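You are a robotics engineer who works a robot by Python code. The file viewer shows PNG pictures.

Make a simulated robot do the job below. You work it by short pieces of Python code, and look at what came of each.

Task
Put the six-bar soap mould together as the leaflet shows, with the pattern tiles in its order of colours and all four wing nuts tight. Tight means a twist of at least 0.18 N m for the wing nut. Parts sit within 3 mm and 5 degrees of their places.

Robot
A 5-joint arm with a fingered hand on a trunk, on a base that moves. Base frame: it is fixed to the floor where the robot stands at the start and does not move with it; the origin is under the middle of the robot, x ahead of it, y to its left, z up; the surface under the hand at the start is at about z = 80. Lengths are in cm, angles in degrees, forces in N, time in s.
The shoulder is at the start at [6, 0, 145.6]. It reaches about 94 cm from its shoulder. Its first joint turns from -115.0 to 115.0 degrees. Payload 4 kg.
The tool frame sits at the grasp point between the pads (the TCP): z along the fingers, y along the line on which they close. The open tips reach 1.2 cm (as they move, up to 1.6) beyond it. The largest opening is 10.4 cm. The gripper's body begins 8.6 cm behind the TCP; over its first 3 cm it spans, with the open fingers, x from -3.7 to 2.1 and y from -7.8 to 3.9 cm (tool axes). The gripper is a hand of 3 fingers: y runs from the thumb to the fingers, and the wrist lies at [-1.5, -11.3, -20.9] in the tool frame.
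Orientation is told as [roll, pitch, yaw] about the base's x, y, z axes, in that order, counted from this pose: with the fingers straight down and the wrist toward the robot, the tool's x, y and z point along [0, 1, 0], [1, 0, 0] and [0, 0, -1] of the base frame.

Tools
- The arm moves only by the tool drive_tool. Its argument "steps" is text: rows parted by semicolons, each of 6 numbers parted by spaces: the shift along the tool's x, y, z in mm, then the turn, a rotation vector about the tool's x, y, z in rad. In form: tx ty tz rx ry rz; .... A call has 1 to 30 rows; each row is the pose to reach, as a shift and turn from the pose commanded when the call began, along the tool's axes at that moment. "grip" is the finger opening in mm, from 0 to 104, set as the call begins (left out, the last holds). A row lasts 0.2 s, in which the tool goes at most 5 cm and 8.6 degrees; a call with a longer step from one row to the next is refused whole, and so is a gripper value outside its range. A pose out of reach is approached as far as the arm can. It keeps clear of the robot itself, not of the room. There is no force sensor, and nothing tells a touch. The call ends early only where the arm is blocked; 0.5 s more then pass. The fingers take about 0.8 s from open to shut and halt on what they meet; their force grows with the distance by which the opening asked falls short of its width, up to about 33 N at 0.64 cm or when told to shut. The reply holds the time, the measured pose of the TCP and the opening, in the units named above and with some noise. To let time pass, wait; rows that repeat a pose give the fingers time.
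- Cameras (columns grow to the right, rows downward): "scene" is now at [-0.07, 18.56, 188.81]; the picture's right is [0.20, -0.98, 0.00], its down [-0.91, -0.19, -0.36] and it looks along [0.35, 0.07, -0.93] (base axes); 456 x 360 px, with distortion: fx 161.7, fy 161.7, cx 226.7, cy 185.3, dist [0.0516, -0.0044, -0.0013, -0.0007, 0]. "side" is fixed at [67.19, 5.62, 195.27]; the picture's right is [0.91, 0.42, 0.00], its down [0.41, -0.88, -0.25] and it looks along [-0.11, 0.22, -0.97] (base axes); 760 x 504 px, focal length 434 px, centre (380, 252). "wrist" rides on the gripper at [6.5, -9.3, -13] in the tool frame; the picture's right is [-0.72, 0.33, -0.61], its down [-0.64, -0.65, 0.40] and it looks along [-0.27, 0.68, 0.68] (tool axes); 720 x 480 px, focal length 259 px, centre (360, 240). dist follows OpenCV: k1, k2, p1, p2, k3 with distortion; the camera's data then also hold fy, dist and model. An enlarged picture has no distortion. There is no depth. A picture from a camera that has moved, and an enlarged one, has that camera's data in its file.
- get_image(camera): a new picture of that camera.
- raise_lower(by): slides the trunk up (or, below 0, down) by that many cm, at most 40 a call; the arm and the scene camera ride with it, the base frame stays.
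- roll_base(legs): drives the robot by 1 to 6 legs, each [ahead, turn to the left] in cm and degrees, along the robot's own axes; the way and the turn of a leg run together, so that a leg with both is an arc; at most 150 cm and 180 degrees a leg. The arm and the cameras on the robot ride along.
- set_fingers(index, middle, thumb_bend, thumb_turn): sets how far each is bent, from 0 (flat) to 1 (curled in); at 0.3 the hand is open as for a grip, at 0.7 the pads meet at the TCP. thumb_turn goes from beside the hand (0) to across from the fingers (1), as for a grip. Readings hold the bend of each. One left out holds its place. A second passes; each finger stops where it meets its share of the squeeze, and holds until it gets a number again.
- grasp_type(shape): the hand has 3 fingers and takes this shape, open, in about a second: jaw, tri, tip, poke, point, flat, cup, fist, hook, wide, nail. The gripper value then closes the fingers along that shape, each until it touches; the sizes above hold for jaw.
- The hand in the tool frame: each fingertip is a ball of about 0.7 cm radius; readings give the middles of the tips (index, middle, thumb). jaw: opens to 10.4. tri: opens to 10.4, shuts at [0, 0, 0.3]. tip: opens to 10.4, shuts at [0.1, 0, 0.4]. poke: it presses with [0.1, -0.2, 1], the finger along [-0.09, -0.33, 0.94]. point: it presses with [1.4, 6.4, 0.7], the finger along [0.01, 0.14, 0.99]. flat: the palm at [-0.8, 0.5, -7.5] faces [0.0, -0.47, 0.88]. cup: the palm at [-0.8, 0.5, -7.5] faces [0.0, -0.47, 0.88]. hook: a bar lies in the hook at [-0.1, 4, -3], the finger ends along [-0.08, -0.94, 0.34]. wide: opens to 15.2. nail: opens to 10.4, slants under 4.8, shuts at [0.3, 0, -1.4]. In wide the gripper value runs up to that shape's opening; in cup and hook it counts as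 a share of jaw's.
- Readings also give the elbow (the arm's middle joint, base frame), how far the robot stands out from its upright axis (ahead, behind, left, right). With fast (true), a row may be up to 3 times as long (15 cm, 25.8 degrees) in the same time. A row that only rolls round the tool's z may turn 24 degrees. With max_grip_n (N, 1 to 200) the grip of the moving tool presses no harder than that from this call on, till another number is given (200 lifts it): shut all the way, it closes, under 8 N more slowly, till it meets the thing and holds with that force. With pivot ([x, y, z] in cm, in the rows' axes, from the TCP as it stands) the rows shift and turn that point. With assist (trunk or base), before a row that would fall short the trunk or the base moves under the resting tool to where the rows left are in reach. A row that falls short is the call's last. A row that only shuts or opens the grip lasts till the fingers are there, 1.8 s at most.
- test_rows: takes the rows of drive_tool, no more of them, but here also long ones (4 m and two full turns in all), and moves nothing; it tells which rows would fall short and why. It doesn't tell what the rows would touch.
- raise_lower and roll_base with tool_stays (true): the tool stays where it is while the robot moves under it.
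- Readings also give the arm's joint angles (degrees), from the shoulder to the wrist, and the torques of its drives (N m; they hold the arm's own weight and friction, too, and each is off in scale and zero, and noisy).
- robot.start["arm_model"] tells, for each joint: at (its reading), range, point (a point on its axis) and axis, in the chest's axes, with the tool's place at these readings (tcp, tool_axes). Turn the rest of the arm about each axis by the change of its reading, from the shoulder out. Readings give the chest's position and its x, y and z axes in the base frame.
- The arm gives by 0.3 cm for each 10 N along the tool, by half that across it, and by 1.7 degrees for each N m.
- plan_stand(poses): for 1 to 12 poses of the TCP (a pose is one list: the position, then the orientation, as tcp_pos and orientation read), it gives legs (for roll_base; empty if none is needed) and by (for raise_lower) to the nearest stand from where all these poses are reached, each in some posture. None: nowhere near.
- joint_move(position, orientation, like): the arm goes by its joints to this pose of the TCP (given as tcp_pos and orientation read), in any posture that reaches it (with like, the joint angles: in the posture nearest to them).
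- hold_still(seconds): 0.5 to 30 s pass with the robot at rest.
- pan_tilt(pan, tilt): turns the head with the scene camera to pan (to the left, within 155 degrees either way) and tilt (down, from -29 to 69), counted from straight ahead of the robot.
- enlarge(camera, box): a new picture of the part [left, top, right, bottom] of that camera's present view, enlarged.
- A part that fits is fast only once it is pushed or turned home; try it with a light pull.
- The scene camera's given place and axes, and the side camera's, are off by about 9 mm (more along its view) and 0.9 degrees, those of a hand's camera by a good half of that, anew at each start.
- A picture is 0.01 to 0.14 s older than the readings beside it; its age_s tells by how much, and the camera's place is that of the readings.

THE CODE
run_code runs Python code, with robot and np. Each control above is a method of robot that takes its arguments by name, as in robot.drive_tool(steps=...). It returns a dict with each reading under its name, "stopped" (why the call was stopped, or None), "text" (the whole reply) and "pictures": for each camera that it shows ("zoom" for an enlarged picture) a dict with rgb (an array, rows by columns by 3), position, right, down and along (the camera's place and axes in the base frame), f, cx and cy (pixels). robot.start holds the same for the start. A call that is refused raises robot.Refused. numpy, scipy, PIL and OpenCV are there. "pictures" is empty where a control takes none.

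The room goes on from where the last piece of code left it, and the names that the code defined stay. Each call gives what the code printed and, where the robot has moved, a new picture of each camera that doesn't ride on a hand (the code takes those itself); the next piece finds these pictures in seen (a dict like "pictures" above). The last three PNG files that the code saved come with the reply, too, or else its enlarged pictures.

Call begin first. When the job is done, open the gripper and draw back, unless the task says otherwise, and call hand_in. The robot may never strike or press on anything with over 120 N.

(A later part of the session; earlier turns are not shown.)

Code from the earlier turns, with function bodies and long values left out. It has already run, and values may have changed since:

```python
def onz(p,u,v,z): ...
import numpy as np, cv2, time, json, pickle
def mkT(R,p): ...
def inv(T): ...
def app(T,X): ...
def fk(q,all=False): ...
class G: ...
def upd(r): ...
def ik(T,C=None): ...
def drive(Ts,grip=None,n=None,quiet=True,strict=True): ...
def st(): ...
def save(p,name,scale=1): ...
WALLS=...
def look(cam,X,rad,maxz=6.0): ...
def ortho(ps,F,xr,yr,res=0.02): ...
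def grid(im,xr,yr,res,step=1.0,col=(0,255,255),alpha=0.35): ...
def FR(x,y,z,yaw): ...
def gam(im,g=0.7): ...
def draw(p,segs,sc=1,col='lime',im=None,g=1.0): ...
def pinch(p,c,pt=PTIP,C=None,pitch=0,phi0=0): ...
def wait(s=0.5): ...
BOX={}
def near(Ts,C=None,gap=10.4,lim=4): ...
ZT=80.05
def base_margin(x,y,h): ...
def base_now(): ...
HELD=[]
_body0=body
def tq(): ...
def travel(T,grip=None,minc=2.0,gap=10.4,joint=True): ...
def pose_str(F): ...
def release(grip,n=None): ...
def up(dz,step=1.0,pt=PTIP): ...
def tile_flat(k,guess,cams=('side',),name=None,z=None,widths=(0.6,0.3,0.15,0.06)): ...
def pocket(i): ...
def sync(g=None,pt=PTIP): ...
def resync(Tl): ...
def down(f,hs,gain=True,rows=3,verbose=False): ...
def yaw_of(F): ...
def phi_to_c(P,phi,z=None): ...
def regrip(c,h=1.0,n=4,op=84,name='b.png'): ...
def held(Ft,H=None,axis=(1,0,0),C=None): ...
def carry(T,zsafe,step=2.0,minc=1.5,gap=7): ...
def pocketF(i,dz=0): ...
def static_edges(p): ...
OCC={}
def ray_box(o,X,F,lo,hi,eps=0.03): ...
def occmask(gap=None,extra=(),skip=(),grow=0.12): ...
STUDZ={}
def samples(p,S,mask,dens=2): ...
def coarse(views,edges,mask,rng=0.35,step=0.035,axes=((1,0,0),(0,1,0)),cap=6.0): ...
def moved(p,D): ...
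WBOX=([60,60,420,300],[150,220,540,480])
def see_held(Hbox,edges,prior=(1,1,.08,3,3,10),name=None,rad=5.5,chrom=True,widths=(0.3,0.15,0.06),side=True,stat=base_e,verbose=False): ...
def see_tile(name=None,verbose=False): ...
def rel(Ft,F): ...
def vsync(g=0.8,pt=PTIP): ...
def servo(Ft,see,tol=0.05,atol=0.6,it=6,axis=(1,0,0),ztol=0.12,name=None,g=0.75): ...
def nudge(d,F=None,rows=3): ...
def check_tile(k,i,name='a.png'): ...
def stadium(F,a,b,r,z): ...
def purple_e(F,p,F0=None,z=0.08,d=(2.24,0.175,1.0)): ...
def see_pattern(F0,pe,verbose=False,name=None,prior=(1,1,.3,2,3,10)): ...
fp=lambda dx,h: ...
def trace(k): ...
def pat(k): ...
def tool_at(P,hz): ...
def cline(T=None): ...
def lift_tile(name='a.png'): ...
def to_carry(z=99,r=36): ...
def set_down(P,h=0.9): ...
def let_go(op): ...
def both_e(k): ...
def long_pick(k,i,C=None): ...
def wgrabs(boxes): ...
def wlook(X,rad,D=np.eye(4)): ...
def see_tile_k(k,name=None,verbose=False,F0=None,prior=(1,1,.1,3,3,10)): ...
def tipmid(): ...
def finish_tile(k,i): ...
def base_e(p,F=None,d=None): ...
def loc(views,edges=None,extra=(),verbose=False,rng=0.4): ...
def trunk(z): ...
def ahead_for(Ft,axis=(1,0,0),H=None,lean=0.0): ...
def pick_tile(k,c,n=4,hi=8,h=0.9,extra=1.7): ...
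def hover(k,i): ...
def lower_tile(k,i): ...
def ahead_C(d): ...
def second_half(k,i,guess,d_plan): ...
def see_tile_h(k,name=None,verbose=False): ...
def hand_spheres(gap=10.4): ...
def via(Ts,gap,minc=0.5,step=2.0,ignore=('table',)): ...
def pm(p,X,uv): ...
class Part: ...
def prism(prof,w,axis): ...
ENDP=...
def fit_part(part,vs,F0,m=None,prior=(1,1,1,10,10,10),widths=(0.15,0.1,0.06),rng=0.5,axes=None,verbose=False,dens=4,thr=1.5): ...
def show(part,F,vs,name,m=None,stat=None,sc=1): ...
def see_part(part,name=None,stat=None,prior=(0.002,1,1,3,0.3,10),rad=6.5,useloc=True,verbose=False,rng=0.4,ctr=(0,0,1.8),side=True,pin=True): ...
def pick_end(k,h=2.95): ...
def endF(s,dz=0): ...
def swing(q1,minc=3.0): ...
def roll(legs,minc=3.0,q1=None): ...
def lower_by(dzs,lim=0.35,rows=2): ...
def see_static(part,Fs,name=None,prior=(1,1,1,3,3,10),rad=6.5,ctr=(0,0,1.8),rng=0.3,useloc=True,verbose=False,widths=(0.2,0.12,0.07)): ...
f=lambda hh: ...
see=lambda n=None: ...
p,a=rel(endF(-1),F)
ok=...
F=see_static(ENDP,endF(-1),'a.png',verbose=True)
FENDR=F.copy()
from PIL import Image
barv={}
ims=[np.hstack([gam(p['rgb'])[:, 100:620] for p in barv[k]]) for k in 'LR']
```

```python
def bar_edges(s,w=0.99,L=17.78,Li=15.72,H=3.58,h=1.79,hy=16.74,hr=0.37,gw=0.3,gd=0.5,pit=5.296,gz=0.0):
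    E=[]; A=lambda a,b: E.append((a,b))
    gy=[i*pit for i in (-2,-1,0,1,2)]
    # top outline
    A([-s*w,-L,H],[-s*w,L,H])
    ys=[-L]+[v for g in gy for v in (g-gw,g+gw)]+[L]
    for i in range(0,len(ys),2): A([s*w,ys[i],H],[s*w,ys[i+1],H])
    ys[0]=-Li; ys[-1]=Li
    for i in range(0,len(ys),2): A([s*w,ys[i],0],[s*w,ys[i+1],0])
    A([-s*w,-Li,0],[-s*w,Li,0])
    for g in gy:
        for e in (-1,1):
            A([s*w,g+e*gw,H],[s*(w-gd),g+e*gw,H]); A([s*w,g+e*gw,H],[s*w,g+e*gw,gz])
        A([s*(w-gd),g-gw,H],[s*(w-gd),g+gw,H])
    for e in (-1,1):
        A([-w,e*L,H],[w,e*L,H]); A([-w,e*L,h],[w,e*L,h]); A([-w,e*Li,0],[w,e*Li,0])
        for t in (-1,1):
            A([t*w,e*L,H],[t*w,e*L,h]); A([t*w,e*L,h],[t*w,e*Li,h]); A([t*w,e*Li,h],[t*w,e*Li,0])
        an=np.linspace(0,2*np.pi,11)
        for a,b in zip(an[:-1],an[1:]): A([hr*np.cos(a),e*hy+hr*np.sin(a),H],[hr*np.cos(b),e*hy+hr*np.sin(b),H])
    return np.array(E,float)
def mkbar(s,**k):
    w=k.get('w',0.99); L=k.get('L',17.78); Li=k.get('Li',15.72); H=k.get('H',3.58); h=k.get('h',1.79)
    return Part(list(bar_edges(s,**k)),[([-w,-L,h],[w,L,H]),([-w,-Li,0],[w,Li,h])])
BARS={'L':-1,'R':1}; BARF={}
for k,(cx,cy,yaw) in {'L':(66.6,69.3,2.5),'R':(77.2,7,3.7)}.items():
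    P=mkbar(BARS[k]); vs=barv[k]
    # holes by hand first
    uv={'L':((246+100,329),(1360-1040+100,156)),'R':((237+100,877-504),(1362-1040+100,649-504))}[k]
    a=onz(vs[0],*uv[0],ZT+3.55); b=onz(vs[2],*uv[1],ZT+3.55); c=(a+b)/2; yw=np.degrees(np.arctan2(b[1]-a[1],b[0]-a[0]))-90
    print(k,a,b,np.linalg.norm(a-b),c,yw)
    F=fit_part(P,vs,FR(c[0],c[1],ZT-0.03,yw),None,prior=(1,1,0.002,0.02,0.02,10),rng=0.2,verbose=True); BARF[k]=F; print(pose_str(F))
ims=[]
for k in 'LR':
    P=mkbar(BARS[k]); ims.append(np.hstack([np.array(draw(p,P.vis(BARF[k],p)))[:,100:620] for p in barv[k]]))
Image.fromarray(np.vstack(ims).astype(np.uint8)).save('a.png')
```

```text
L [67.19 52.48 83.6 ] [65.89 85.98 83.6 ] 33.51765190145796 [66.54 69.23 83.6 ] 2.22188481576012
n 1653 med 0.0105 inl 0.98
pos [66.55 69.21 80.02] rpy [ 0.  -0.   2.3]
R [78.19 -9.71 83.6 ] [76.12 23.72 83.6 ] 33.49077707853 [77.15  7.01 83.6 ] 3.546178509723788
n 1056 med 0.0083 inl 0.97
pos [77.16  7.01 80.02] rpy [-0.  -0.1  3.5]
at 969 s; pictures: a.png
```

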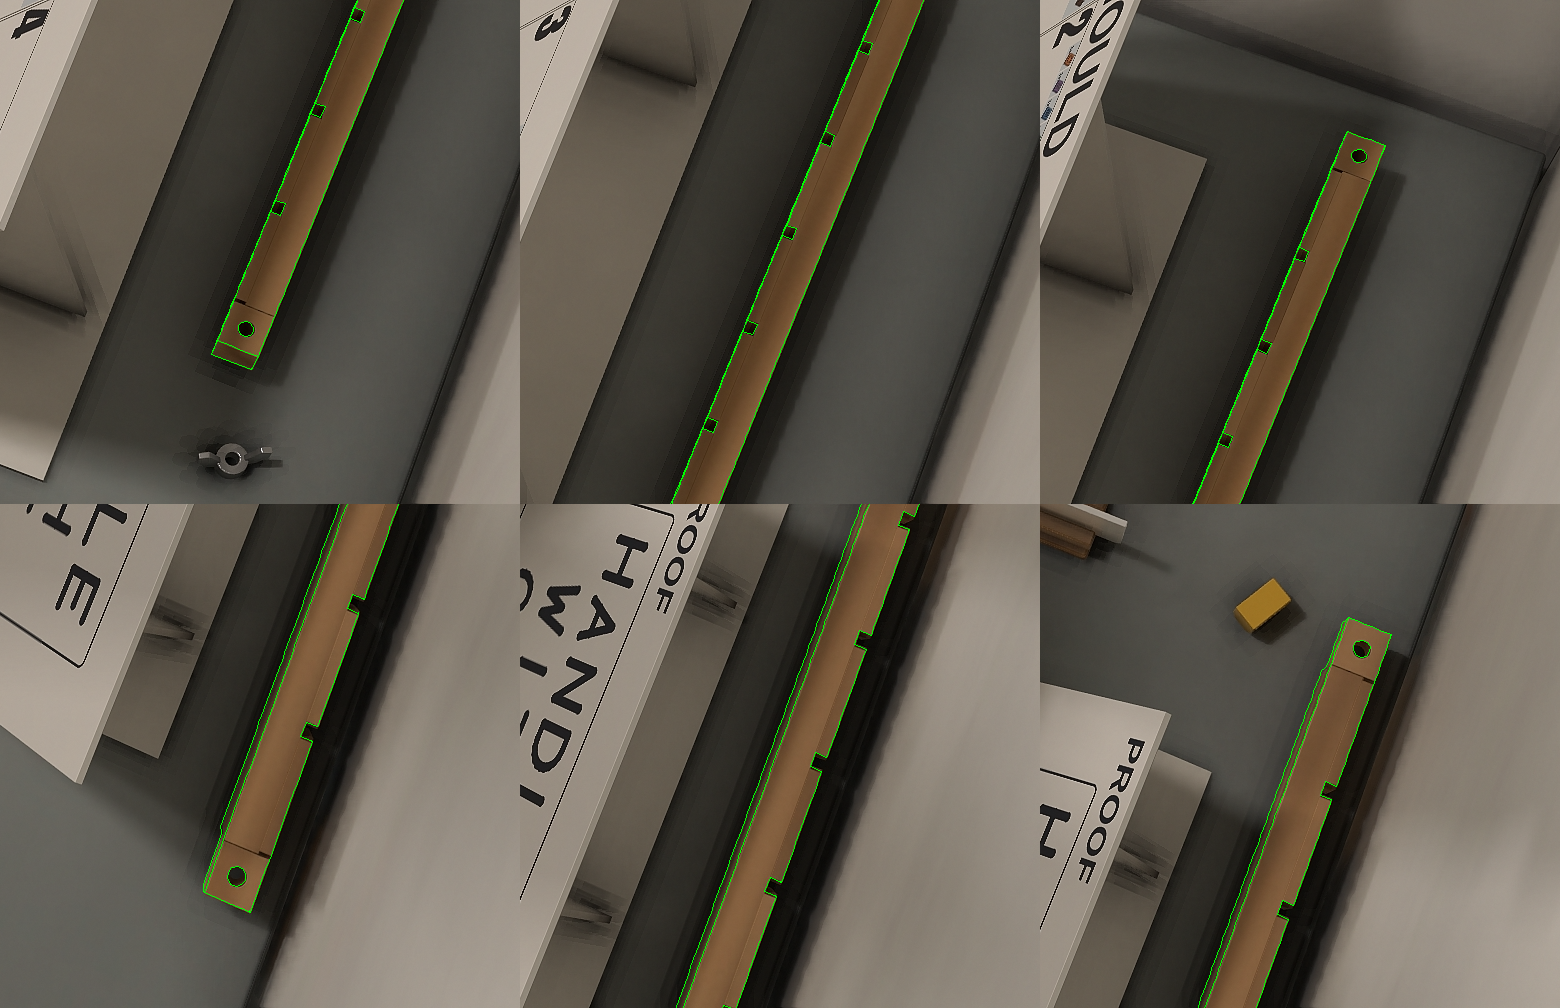

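```python
print(G.r['stands out'],G.r['trunk travel left (down, up)'],G.r['chest position'],G.r['elbow'])
print(robot.start['stands out'])
print(robot.start['arm_model'])
for p in [(0,0,3.4),(10,0,3.4),(15,0,3.4),(20,0,3.4),(25,0,3.4),(15,30,3.4),(15,50,3.4),(15,60,3.4),(10,40,45),(5,40,45),(10,40,25),(-5,30,45),(-5,30,0)]:
    print(p,{k:round(float(v),1) for k,v in base_margin(*p).items()})
c=base_margin.__code__; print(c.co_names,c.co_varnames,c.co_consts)
for n in c.co_names:
    v=globals().get(n)
    if isinstance(v,np.ndarray): print(n,v.shape,v.min(0),v.max(0))
P,R=_body0(G.Tc,G.C,2.6); print(np.round(np.c_[app(inv(G.Tc),P),R],1).tolist())
```

```text
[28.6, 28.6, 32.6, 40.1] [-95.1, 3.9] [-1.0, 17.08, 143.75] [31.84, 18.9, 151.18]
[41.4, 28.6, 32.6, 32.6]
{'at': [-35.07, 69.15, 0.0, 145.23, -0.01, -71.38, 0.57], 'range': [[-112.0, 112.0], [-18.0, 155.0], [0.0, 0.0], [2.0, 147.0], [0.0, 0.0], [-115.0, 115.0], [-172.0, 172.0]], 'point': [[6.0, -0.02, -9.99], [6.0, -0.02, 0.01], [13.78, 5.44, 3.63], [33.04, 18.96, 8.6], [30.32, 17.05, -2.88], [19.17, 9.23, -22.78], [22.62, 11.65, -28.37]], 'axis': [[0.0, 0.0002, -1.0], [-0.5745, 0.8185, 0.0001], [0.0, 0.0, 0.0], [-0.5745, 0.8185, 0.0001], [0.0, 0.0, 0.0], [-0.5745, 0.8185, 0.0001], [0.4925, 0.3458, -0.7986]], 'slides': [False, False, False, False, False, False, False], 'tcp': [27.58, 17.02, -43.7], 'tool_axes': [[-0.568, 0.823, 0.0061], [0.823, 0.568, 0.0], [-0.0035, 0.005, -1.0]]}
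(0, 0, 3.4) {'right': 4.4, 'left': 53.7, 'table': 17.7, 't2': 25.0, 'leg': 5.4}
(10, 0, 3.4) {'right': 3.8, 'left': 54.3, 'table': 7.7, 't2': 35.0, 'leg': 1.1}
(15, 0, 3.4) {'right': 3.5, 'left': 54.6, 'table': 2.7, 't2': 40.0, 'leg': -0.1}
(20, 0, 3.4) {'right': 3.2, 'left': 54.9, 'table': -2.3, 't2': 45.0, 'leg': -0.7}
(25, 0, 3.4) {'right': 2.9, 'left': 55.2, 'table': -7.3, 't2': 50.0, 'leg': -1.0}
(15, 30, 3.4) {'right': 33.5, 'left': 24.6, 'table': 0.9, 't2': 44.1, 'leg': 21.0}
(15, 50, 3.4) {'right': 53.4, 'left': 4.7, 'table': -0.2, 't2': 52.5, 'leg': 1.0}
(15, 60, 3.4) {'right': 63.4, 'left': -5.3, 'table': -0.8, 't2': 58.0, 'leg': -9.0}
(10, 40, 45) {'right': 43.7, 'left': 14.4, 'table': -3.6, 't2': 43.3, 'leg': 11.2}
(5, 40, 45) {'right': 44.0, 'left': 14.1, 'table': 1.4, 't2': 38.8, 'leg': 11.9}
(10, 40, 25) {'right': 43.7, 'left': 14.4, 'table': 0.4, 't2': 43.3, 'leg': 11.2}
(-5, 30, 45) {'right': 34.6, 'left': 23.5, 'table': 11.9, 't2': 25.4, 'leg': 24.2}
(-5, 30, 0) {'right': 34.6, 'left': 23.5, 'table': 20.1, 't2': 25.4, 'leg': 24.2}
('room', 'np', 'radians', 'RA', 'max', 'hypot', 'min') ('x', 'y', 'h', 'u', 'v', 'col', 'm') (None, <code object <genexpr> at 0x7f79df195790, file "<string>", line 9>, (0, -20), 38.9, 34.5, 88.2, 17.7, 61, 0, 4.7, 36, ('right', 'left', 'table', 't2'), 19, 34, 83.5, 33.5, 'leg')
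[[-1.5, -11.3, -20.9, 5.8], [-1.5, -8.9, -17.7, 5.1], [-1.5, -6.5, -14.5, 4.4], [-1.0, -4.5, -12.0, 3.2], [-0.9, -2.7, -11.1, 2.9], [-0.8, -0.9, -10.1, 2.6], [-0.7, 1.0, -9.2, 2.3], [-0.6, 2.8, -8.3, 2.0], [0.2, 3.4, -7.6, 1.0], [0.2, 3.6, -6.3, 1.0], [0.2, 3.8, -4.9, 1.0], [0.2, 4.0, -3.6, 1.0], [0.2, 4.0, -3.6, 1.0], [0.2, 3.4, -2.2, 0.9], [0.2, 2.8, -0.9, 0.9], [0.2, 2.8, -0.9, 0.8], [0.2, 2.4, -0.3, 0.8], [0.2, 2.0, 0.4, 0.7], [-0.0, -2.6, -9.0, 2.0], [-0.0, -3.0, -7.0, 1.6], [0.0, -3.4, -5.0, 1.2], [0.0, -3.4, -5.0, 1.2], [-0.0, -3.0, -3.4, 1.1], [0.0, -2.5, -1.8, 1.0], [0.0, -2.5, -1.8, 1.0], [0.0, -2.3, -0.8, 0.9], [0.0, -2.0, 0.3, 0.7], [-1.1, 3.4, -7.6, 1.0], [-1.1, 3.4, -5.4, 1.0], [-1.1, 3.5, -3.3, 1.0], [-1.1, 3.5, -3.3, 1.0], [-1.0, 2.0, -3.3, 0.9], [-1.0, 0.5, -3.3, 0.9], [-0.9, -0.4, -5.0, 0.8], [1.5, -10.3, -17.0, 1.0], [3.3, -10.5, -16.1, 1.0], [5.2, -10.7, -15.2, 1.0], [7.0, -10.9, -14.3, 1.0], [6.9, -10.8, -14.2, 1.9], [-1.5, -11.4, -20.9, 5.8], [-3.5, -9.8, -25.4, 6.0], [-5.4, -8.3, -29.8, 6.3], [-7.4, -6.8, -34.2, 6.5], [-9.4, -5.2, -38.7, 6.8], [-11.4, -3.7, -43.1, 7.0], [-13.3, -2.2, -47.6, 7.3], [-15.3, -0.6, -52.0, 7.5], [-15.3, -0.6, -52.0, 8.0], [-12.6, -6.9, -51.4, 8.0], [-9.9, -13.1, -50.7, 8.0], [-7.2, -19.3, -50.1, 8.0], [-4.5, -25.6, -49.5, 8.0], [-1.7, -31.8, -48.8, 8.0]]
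at 969 s; pictures: none, as the robot has not moved
```

```python
for k in 'LR': BOX['bar'+k]=(BARF[k],[-1,-17.8,0],[1,17.8,3.6])
for q in ([95,55,110,-75,-90],[95,50,110,-70,90],[95,45,120,-75,-90],[95,45,120,-75,90],[95,50,125,-85,90],[95,50,125,-85,-90],[95,60,130,-100,-90],[95,60,130,-100,90]):
    T=G.C@fk(np.array(q,float)); print(q,np.round(T[:3,3],1),np.round(T[:3,0],2),np.round(T[:3,2],2),near([T],lim=6))
```

```text
[95, 55, 110, -75, -90] [ 64.8  17.9 125.3] [-0. -0. -1.] [ 0.78 -0.62 -0.  ] {}
[95, 50, 110, -70, 90] [ 66.3  25.  132.1] [0. 0. 1.] [ 0.81  0.58 -0.  ] {}
[95, 45, 120, -75, -90] [ 61.5  18.  130.3] [-0. -0. -1.] [ 0.78 -0.62 -0.  ] {}
[95, 45, 120, -75, 90] [ 61.7  25.1 133.3] [0. 0. 1.] [ 0.81  0.58 -0.  ] {}
[95, 50, 125, -85, 90] [ 57.5  25.2 129.2] [0. 0. 1.] [ 0.81  0.58 -0.  ] {}
[95, 50, 125, -85, -90] [ 57.3  18.1 126.2] [-0. -0. -1.] [ 0.78 -0.62 -0.  ] {}
[95, 60, 130, -100, -90] [ 50.8  18.3 120.4] [-0. -0. -1.] [ 0.78 -0.62 -0.  ] {}
[95, 60, 130, -100, 90] [ 51.   25.3 123.4] [0. 0. 1.] [ 0.81  0.58 -0.  ] {}
at 969 s; pictures: none, as the robot has not moved
```

```python
up(6,2)
Tprof=G.C@fk(np.array([95,45,120,-75,90.])); travel(Tprof); st()
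def shape(s):
    r=upd(robot.grasp_type(shape=s)); G.shape=s; return r
def profile(xp=0.0,yr=(-9,9),zr=(-13,3),res=0.03):
    p=look('side',app(G.T,[0,0,-5]),9.5)
    F=G.T@mkT(np.array([[0,0,1],[1,0,0],[0,1,0.]]),[xp,0,0])   # plane x=xp; axes: tool y, tool z
    im=ortho([p],F,yr,zr,res); im=grid(gam(im),yr,zr,res)
    return np.array(im)
ims=[]
for s,g in (('tip',26),('jaw',26),('nail',26)):
    if G.shape!=s: shape(s)
    drive([G.Tc],grip=g,n=10); wait(1.0); print(s,G.r['fingertips'],G.r['bend'],G.r['finger_gap']); ims.append(profile(0.3))
Image.fromarray(np.hstack(ims).astype(np.uint8)).save('a.png')
```

```text
tcp [ 61.54  24.62 133.39] ori [ 90.3   0.7 -54.8] err [-0.1  -0.45  0.07] [ 0.75  0.15 -0.41] gap 8.09 q [ 95.4  44.9 120.2 -75.   90.7] cz 143.75
tip [[0.06, 2.01, 0.33], [-0.9, -0.36, -4.71], [0.03, -2.12, 0.28]] [0.6, 0.93, 0.61, 1.0] 2.55
jaw [[0.59, 1.98, 0.39], [-1.04, 1.99, 0.37], [0.05, -2.06, 0.28]] [0.6, 0.6, 0.61, 1.0] 2.5
nail [[0.17, 2.04, -1.37], [-0.84, -0.4, -4.68], [0.25, -2.08, -1.48]] [0.71, 0.93, 0.5, 1.0] 2.72
at 987 s; pictures: scene, side, a.png
```

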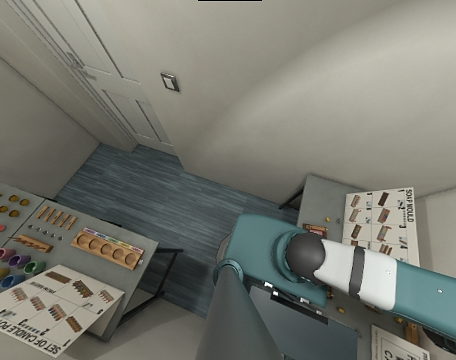

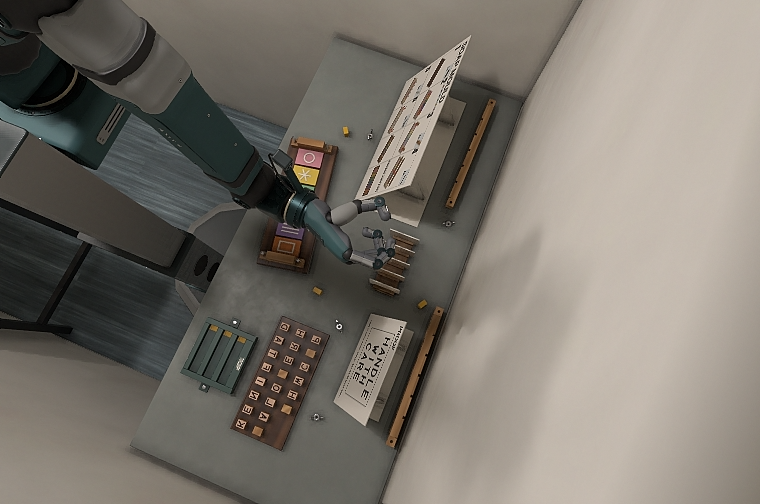

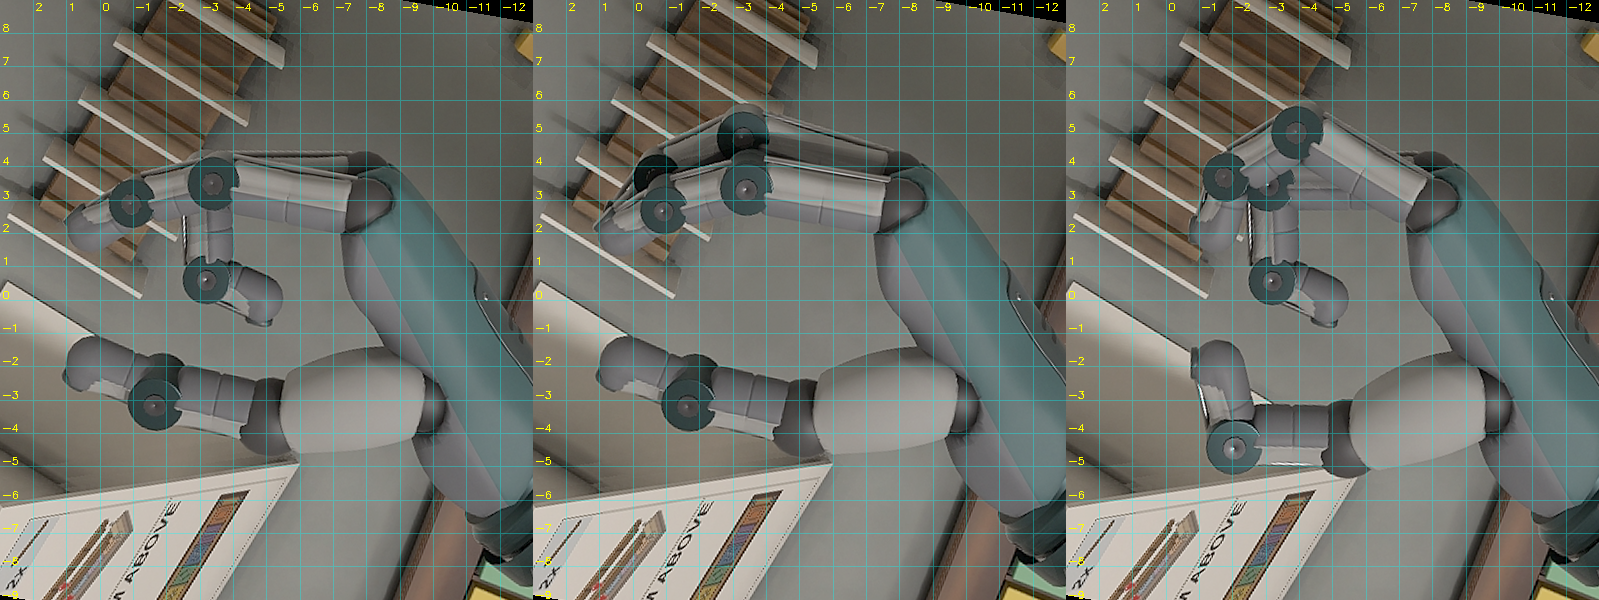

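```python
def fingers(**k):
    r=upd(robot.set_fingers(**k)); return r
ims=[]
for s,g in (('point',None),('poke',None),('tip',85)):
    shape(s)
    if g: drive([G.Tc],grip=g,n=10)
    wait(1.0); print(s,G.r['fingertips'],G.r['bend'],G.r['finger_gap']); ims.append(profile(0.5))
shape('jaw'); IDX={}; THB={}
ims2=[]
for b in (0.0,0.15,0.3,0.4,0.5,0.6,0.65,0.7,0.75,0.8,0.9,1.0):
    fingers(index=b,middle=b,thumb_bend=0.3); wait(0.5); IDX[b]=np.array(G.r['fingertips']); print(b,G.r['fingertips'],G.r['bend'])
    if b in (0.75,0.8): ims2.append(profile(0.5))
fingers(index=0.3,middle=0.3)
for b in (0.0,0.15,0.4,0.5,0.6,0.7,0.75,0.8,0.9,1.0):
    fingers(thumb_bend=b); wait(0.5); THB[b]=np.array(G.r['fingertips']); print('th',b,G.r['fingertips'][2],G.r['bend'])
    if b in (0.8,): ims2.append(profile(0.0))
for t in (0.9,0.8,0.6):
    fingers(thumb_bend=0.65,thumb_turn=t); wait(0.5); print('turn',t,G.r['fingertips'][2],G.r['bend'])
fingers(thumb_bend=0.5,thumb_turn=1.0)
Image.fromarray(np.vstack([np.hstack(ims),np.hstack(ims2)]).astype(np.uint8)).save('a.png')
```

```text
point [[1.38, 6.2, 0.0], [-0.98, -0.71, -5.66], [1.67, 3.07, -2.67]] [0.29, 1.0, 0.99, 0.87] 9.58
poke [[0.14, 0.07, 0.23], [-0.87, -0.43, -4.69], [0.55, -0.28, -4.06]] [0.71, 0.93, 1.0, 1.0] 0.02
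tip [[0.0, 4.58, 0.56], [-0.87, -0.43, -4.69], [0.0, -5.02, 0.27]] [0.37, 0.93, 0.38, 0.99] 9.08
0.0 [[0.64, 5.42, 0.39], [-1.13, 9.18, -1.02], [0.01, -5.92, 0.21]] [0.33, 0.1, 0.24, 0.97]
0.15 [[0.68, 6.39, 0.16], [-1.05, 8.57, -0.32], [0.01, -5.92, 0.21]] [0.26, 0.15, 0.34, 0.98]
0.3 [[0.6, 5.77, 0.32], [-1.09, 5.94, 0.33], [0.01, -5.92, 0.21]] [0.31, 0.29, 0.34, 0.97]
0.4 [[0.72, 6.17, 0.09], [-1.11, 4.6, 0.29], [0.01, -5.92, 0.21]] [0.27, 0.4, 0.34, 0.97]
0.5 [[0.54, 5.07, 0.5], [-1.08, 3.39, 0.38], [0.01, -5.92, 0.21]] [0.34, 0.5, 0.34, 0.97]
0.6 [[0.68, 3.95, 0.66], [-1.07, 2.05, 0.44], [0.01, -5.92, 0.21]] [0.41, 0.6, 0.34, 0.98]
0.65 [[0.71, 2.72, 0.79], [-1.13, 1.43, 0.43], [0.01, -5.92, 0.21]] [0.51, 0.65, 0.34, 0.98]
0.7 [[0.65, 0.7, 0.44], [-1.06, 0.71, 0.39], [0.01, -5.92, 0.21]] [0.7, 0.7, 0.34, 0.98]
0.75 [[0.49, -0.15, 0.02], [-1.06, -0.33, -0.49], [0.01, -5.92, 0.21]] [0.73, 0.75, 0.34, 0.98]
0.8 [[0.25, -1.03, -1.2], [-0.83, -1.06, -1.69], [0.01, -5.92, 0.21]] [0.79, 0.8, 0.34, 0.98]
0.9 [[0.29, -1.59, -2.3], [-0.91, -1.54, -3.25], [0.01, -5.92, 0.21]] [0.84, 0.87, 0.33, 0.99]
1.0 [[0.42, -1.76, -3.58], [-0.88, -1.49, -4.9], [0.01, -5.92, 0.21]] [0.89, 0.95, 0.33, 0.99]
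th 0.0 [-0.15, -7.65, -0.67] [0.64, 0.7, 0.03, 0.97]
th 0.15 [-0.09, -7.07, -0.27] [0.53, 0.38, 0.18, 0.97]
th 0.4 [0.29, -4.72, 0.33] [0.44, 0.31, 0.4, 0.97]
th 0.5 [0.46, -3.58, 0.31] [0.44, 0.31, 0.47, 0.97]
th 0.6 [0.48, -2.06, 0.33] [0.44, 0.31, 0.5, 0.98]
th 0.7 [0.69, -0.68, 0.21] [0.44, 0.31, 0.72, 0.98]
th 0.75 [0.68, 0.21, -0.13] [0.44, 0.31, 0.75, 0.99]
th 0.8 [0.96, 0.97, -0.49] [0.44, 0.31, 0.82, 0.99]
th 0.9 [-0.15, 1.89, -1.24] [0.44, 0.31, 0.85, 1.0]
th 1.0 [0.02, 2.78, -2.09] [0.39, 0.31, 1.0, 0.9]
turn 0.9 [0.68, 1.28, -0.62] [0.34, 0.31, 0.93, 0.81]
turn 0.8 [1.67, -1.49, 0.16] [0.34, 0.31, 0.49, 0.91]
turn 0.6 [2.09, -1.52, 0.22] [0.34, 0.31, 0.48, 0.89]
at 1041 s; pictures: scene, side, a.png
```

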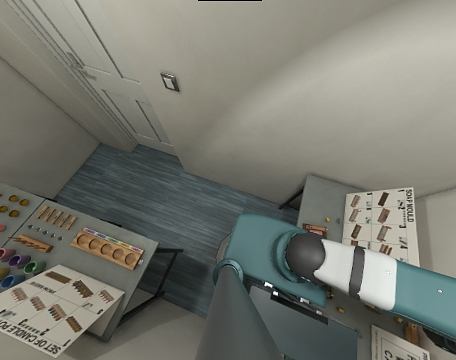

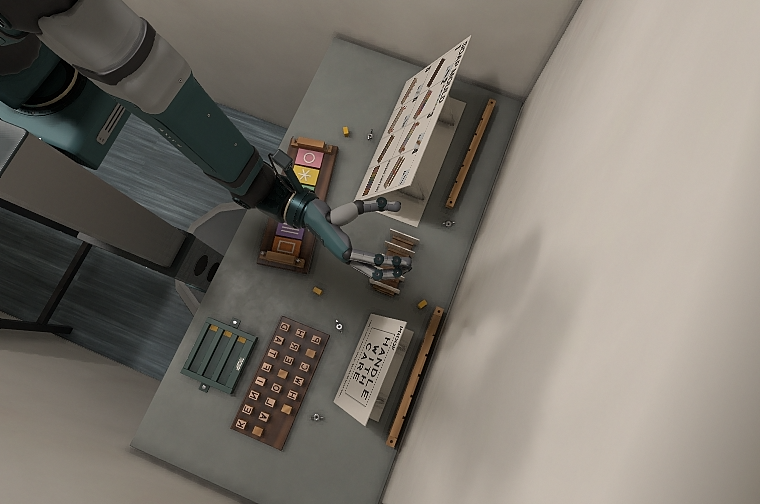

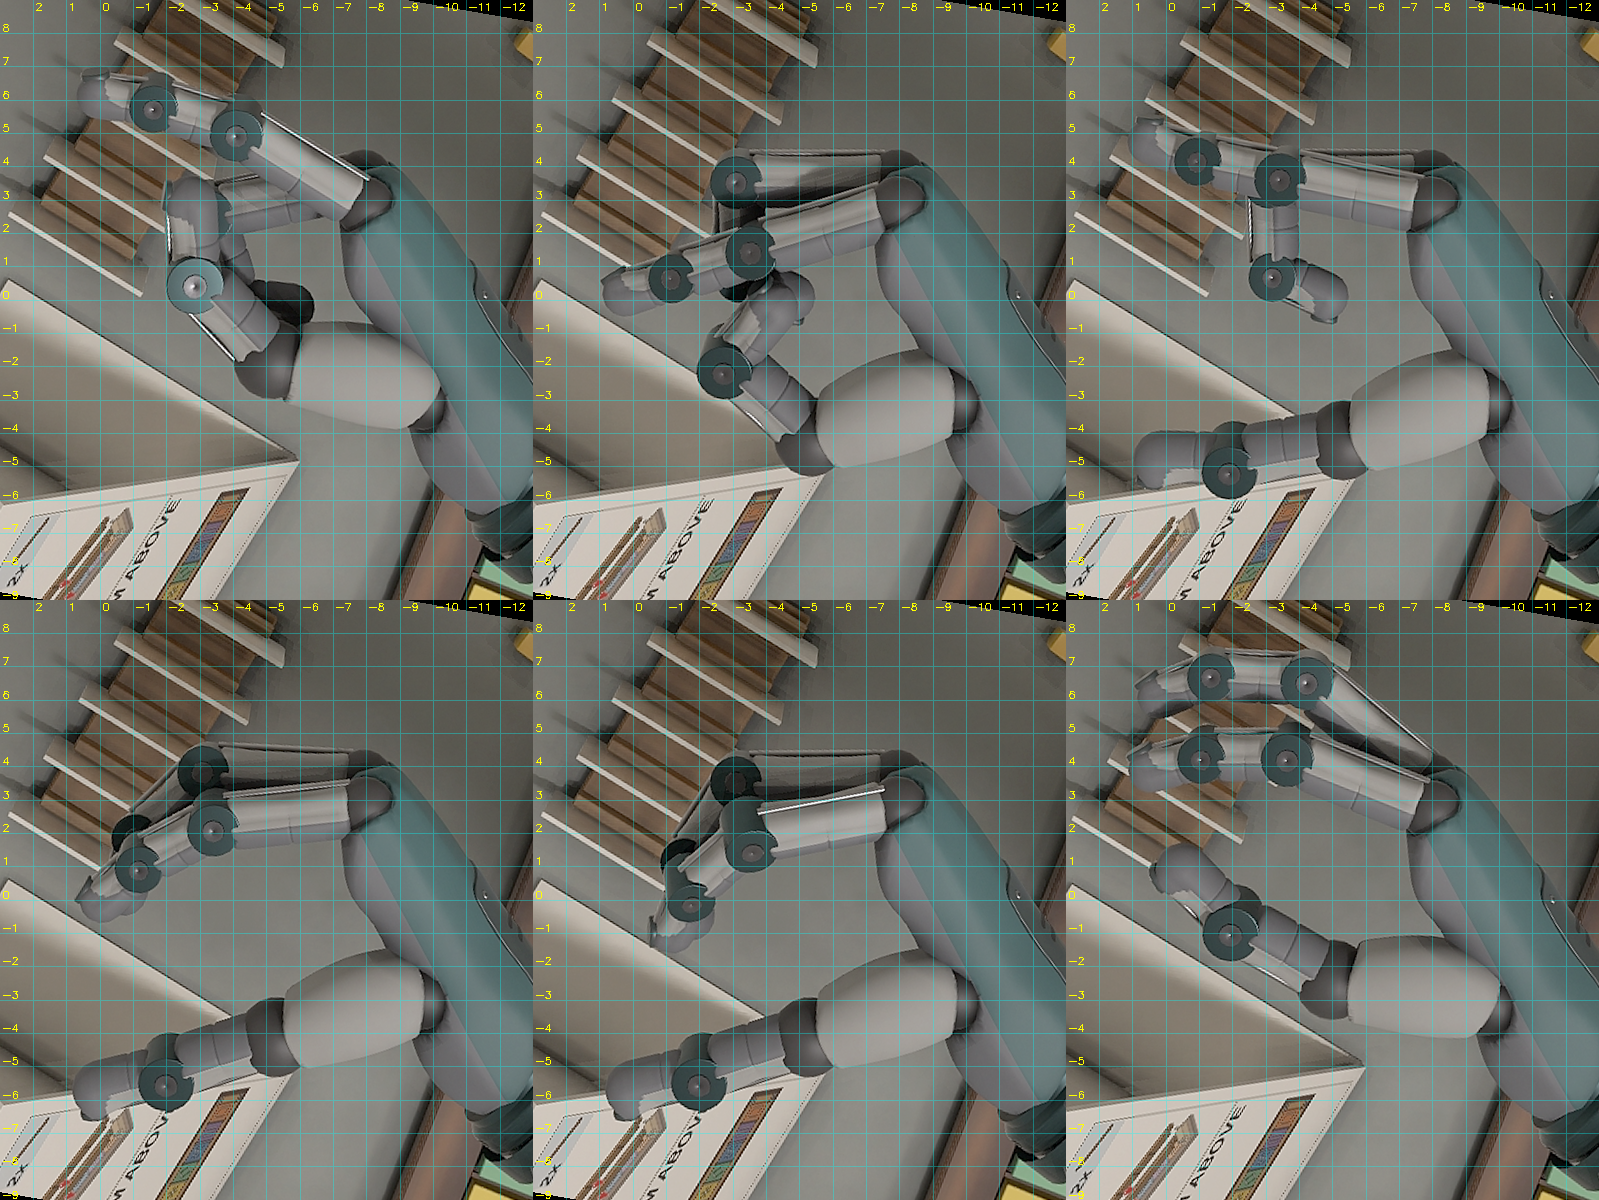

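```python
shape('tip'); drive([G.Tc],grip=72,n=20); wait(1.0); print(G.r['fingertips'],G.r['finger_gap'])
pr=profile(0.0)
F=BARF['R']; xr=(-9,5); yr=(6,24)
vs=[look('side',app(F,[-1,15,0]),7)]
a=np.array(grid(gam(ortho(vs,F@FR(0,0,0.03,0),xr,yr,0.025),0.5),xr,yr,0.025,alpha=0.15))
print(a.shape,pr.shape)
H_=max(a.shape[0],pr.shape[0]); pad=lambda m: np.vstack([m,np.zeros((H_-m.shape[0],m.shape[1],3))])
Image.fromarray(np.hstack([pad(a),pad(pr)]).astype(np.uint8)).save('a.png')
w=WALLS['back']; print('wall from bar axis',[(y,round(float((app(F,[0,y,0])-np.array(w[0]))@np.array(w[1])),2)) for y in (-17,0,14)])
```

```text
[[-0.03, 4.28, 0.38], [-0.9, -0.42, -4.73], [-0.02, -4.46, 0.26]] 7.09
(560, 720, 3) (600, 533, 3)
wall from bar axis [(-17, 2.92), (0, 2.89), (14, 2.86)]
at 1045 s; pictures: scene, side, a.png
```

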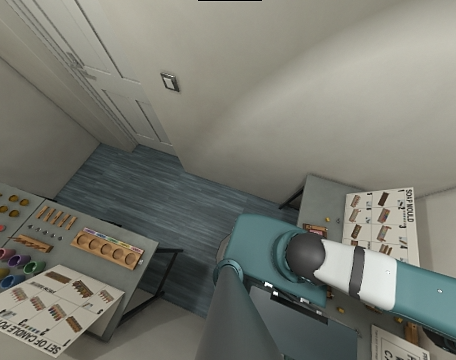

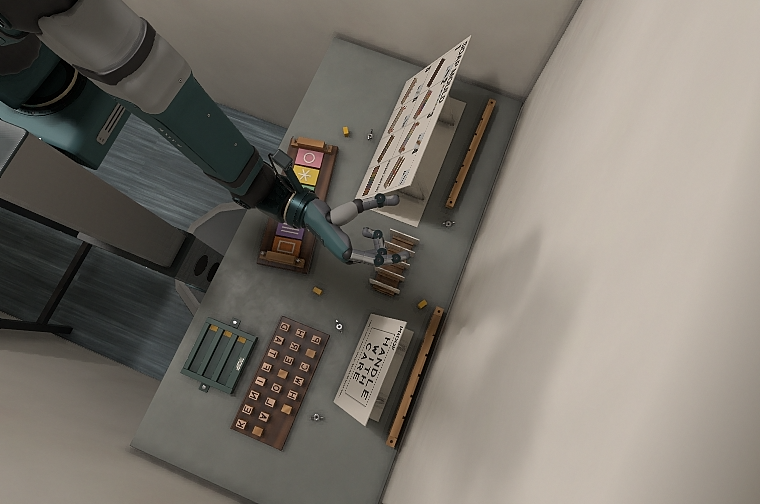

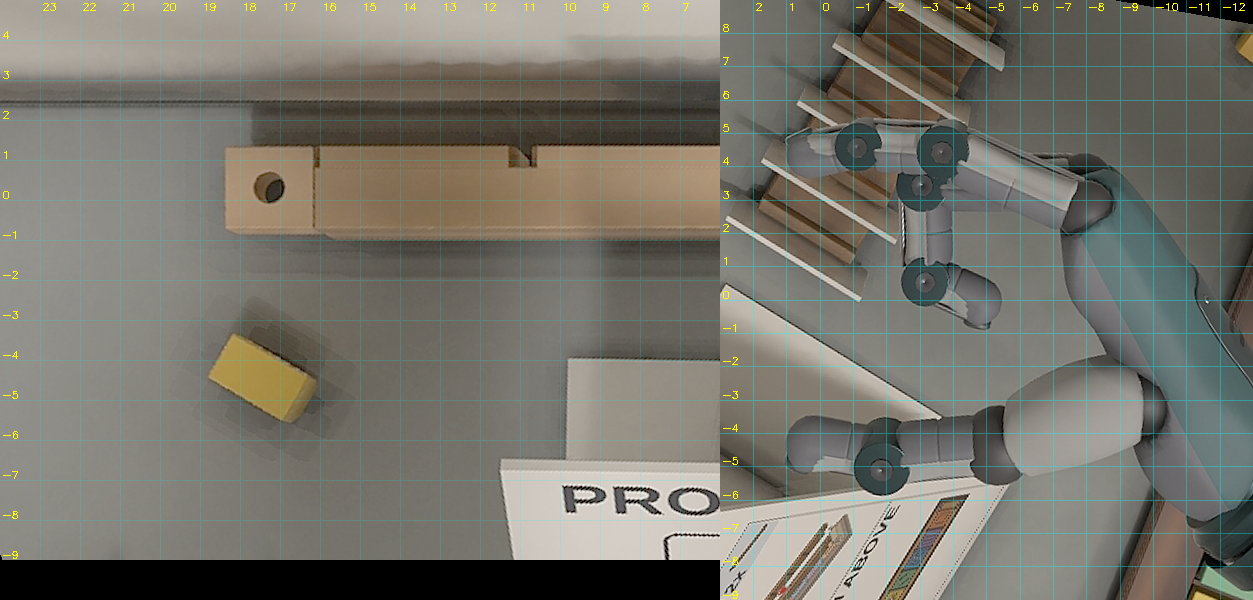

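```python
drive([G.Tc],grip=88,n=20); wait(1.0); print(G.r['fingertips'],G.r['finger_gap'])
Image.fromarray(profile(0.0).astype(np.uint8)).save('a.png')
IT=np.array(G.r['fingertips'][0]); FR_=BARF['R']; bR=BOX.pop('barR',None)
x0,y0,h0=base_now()
for d in (8,11,14):
  for z in (128,):
    C=ahead_C(d); C[2,3]=z; print('ahead',d,z)
    for yl,xl,zl in ((14.7,1.75,8),(14.7,1.75,3.35),(14.7,-0.3,3.35)):
        T=pinch(app(FR_,[xl,yl,zl]),3.5,pt=IT,C=C,pitch=-5); print('  hook',np.round(ik(T,C)),round(G.phi,1),np.round(T[:3,2],2),near([T],C=C,gap=8.8,lim=3))
    for yl,xl,zl in ((14.5,-1.8,2.7),(22,-1.8,3.7),(31,-1.8,3.7),(17,-1,2.7)):
        T=pinch(app(FR_,[xl,yl,zl]),3.5,C=C,pitch=-5); print('  pinch',np.round(ik(T,C)),round(G.phi,1),near([T],C=C,gap=2.8,lim=3))
```

```text
[[-0.06, 5.13, 0.4], [-0.9, -0.42, -4.73], [0.01, -5.18, 0.22]] 8.71
ahead 8 128
  hook [101.  81.  54.   3. -15.] -10.2 [ 0.1  -0.17 -0.98] {'back': -0.1, 'rack': 2.2}
  hook [101.  89.  45.   3. -15.] -10.2 [ 0.1  -0.17 -0.98] {'proof': 2.3, 'back': -0.1, 'rack': 1.6, 'y3': 2.7, 'table': 1.8}
  hook [102.  84.  55.  -2. -16.] -10.5 [ 0.1  -0.18 -0.98] {'proof': 2.7, 'back': 2.0, 'rack': -0.2, 'table': 1.8}
  pinch [101.  94.  35.   8. -15.] -10.2 {'proof': 1.4, 'back': -0.0, 'y3': 1.0, 'table': 1.8}
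  pinch [96. 89. 43.  6. -8.] -5.3 {'back': -0.0, 'table': 2.8}
  pinch [90. 88. 45.  5.  1.] 0.4 {'leaf': 2.0, 'back': -0.0, 'table': 2.8}
  pinch [ 99.  95.  31.  11. -13.] -8.5 {'back': -0.8, 'y3': 0.3, 'table': 1.8}
ahead 11 128
  hook [103.  82.  51.   4. -18.] -12.2 [ 0.1  -0.21 -0.97] {'back': -0.1, 'rack': 2.2}
  hook [103.  90.  42.   4. -18.] -12.2 [ 0.1  -0.21 -0.97] {'proof': 2.7, 'back': -0.1, 'rack': 1.6, 'y3': 2.8, 'table': 1.8}
  hook [104.  86.  53.  -2. -18.] -12.6 [ 0.1  -0.21 -0.97] {'back': 2.0, 'rack': -0.3, 'table': 1.8}
  pinch [103.  96.  30.  10. -18.] -12.1 {'proof': 1.8, 'back': -0.0, 'y3': 1.0, 'table': 1.8}
  pinch [ 98.  90.  41.   6. -11.] -7.3 {'back': -0.0, 'table': 2.8}
  pinch [92. 88. 45.  5. -2.] -1.5 {'leaf': 1.2, 'back': -0.0, 'table': 2.8}
  pinch [101.  98.  26.  13. -15.] -10.4 {'back': -0.8, 'y3': 0.3, 'table': 1.8}
ahead 14 128
  hook [105.  83.  48.   5. -21.] -14.2 [ 0.1  -0.24 -0.97] {'back': -0.1, 'rack': 2.2}
  hook [105.  92.  38.   6. -21.] -14.2 [ 0.1  -0.24 -0.97] {'back': -0.1, 'rack': 1.6, 'y3': 2.8, 'table': 1.8}
  hook [106.  87.  50.  -1. -21.] -14.6 [ 0.1  -0.25 -0.96] {'back': 2.0, 'rack': -0.4, 'table': 1.8}
  pinch [105. 100.  22.  14. -21.] -14.1 {'proof': 2.2, 'back': -0.0, 'y3': 1.0, 'table': 1.8}
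  pinch [100.  91.  39.   7. -14.] -9.2 {'back': -0.0, 'table': 2.8}
  pinch [94. 88. 44.  5. -5.] -3.4 {'leaf': 0.4, 'back': -0.0, 'table': 2.8}
Traceback (most recent call last):
  File "code118", line 11, in <module>
    T=pinch(app(FR_,[xl,yl,zl]),3.5,C=C,pitch=-5); print('  pinch',np.round(ik(T,C)),round(G.phi,1),near([T],C=C,gap=2.8,lim=3))
                                                                   ~~~~~~~~^^^^^^^^^
TypeError: loop of ufunc does not support argument 0 of type NoneType which has no callable rint method
at 1046 s; pictures: scene, side, a.png
```

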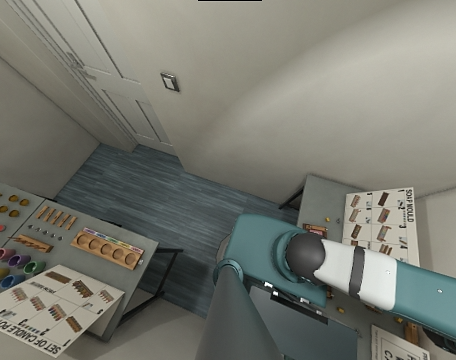

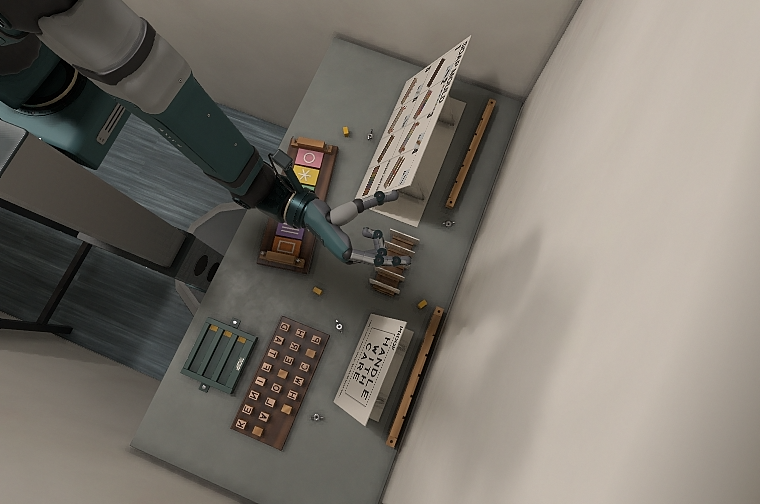

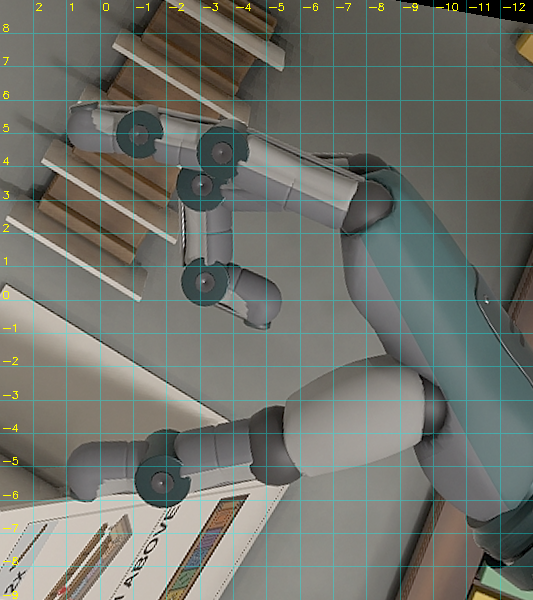

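```python
BOX['barR']=bR
drive([G.Tc],grip=83,n=20)
travel(G.C@fk(np.array([100,42,135,-40,-12.]))); st()
roll([[8,0]]); trunk(125); st()
FRK=FR(60.35,31,ZT,3.8)
vs=[look('side',app(FRK,[0,0,3]),10)]; rackv=vs
save(vs[0],'a.png',2)
```

```text
tcp [ 42.73  18.64 111.14] ori [-8.1 -5.3  2.7] err [-0.06 -0.23 -0.31] [ 0.09 -0.   -0.5 ] gap 8.57 q [100.4  42.5 134.9 -40.2 -11.9] cz 143.75
legs [[8, 0]] margins {'right': 21.7, 'left': 28.4, 'table': 4.3, 't2': 25.0, 'leg': 21.3} q1 100 arm {}
base [-1.42 25.58 93.4 ]
tcp [42.32 26.67 92.49] ori [-8.  -5.   2.6] err [0. 0. 0.] [-0.  0.  0.] gap 8.57 q [100.4  42.6 134.8 -40.1 -11.8] cz 125.04
at 1056 s; pictures: scene, side, a.png
```

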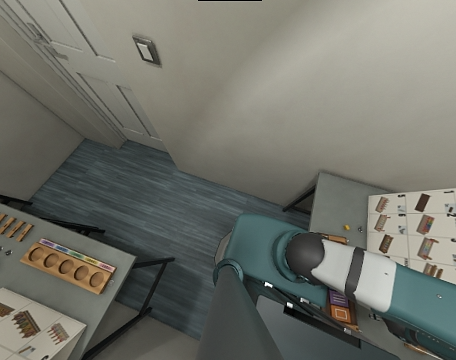

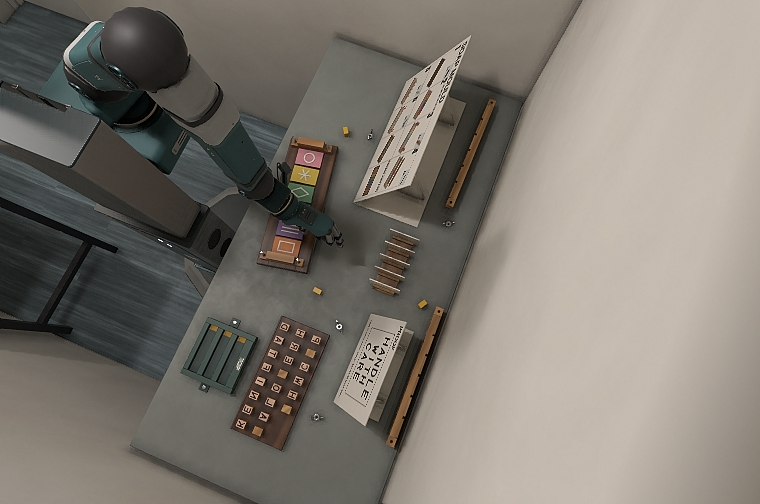

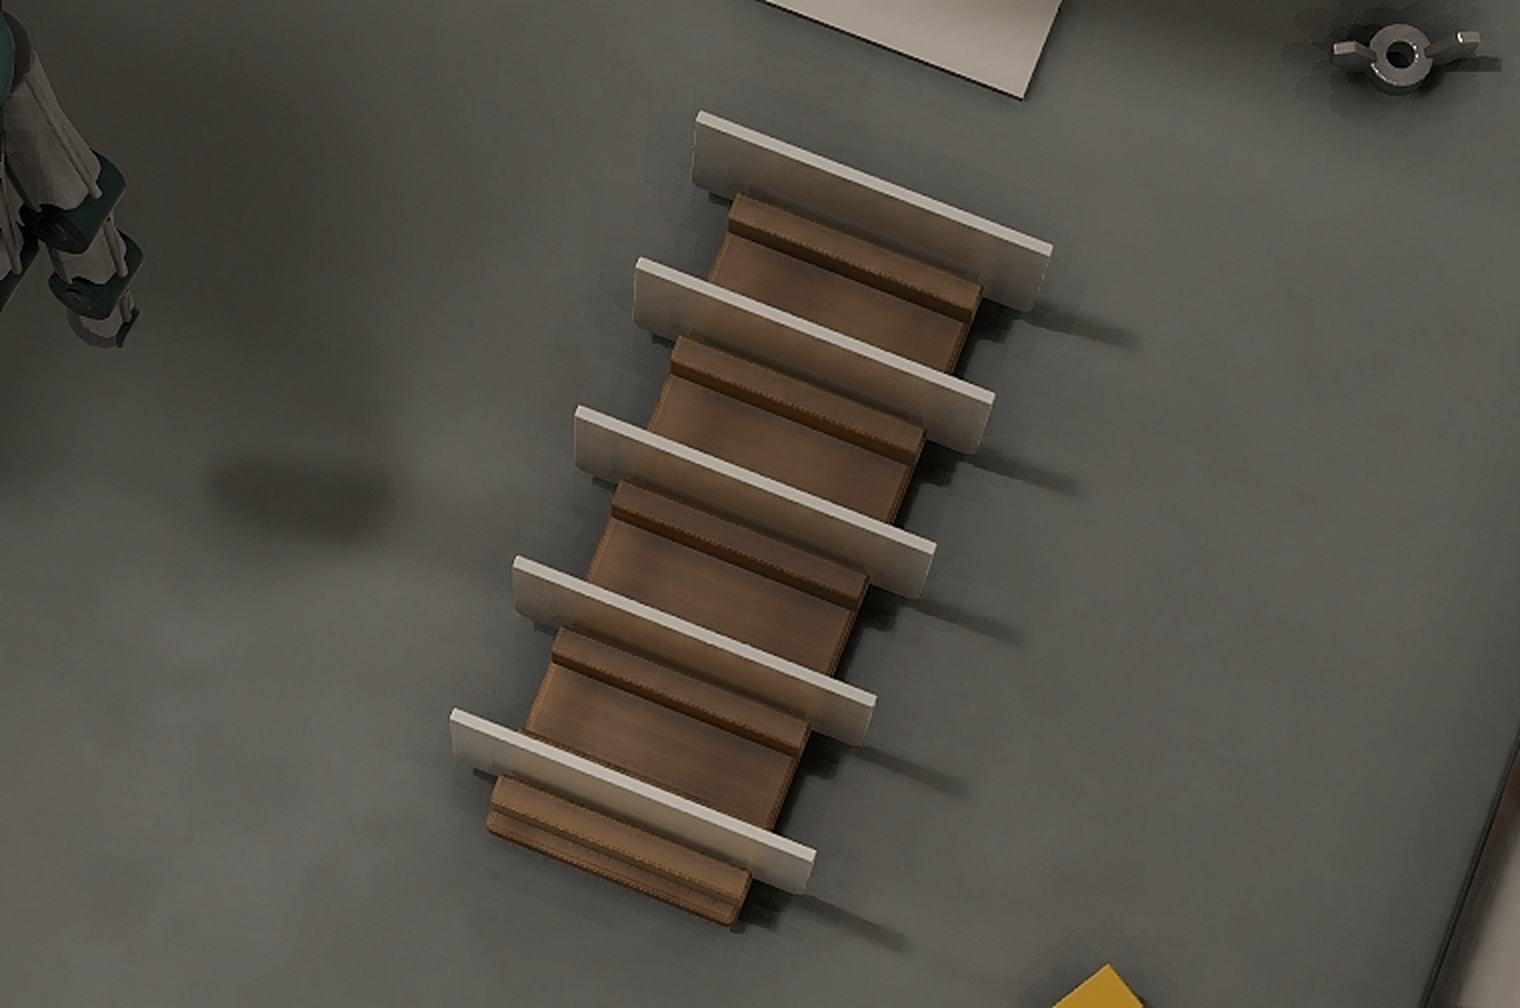

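```python
vs=wgrabs(WBOX[:1]); w=wlook(app(FRK,[0,0,3]),9); rackv=[rackv[0],w]; save(w,'a.png',2)
s=rackv[0]
for uv in ((699,113),(1052,249),(453,712),(814,853)):
    print([np.round(onz(s,uv[0]/2,uv[1]/2,ZT+z),2) for z in (5,5.5,6)])
```

```text
[array([55.51, 38.04, 85.05]), array([55.57, 37.9 , 85.55]), array([55.62, 37.75, 86.05])]
[array([63.86, 38.55, 85.05]), array([63.87, 38.4 , 85.55]), array([63.89, 38.25, 86.05])]
[array([56.43, 23.56, 85.05]), array([56.48, 23.48, 85.55]), array([56.52, 23.4 , 86.05])]
[array([64.73, 24.11, 85.05]), array([64.74, 24.03, 85.55]), array([64.75, 23.95, 86.05])]
at 1056 s; pictures: a.png
```

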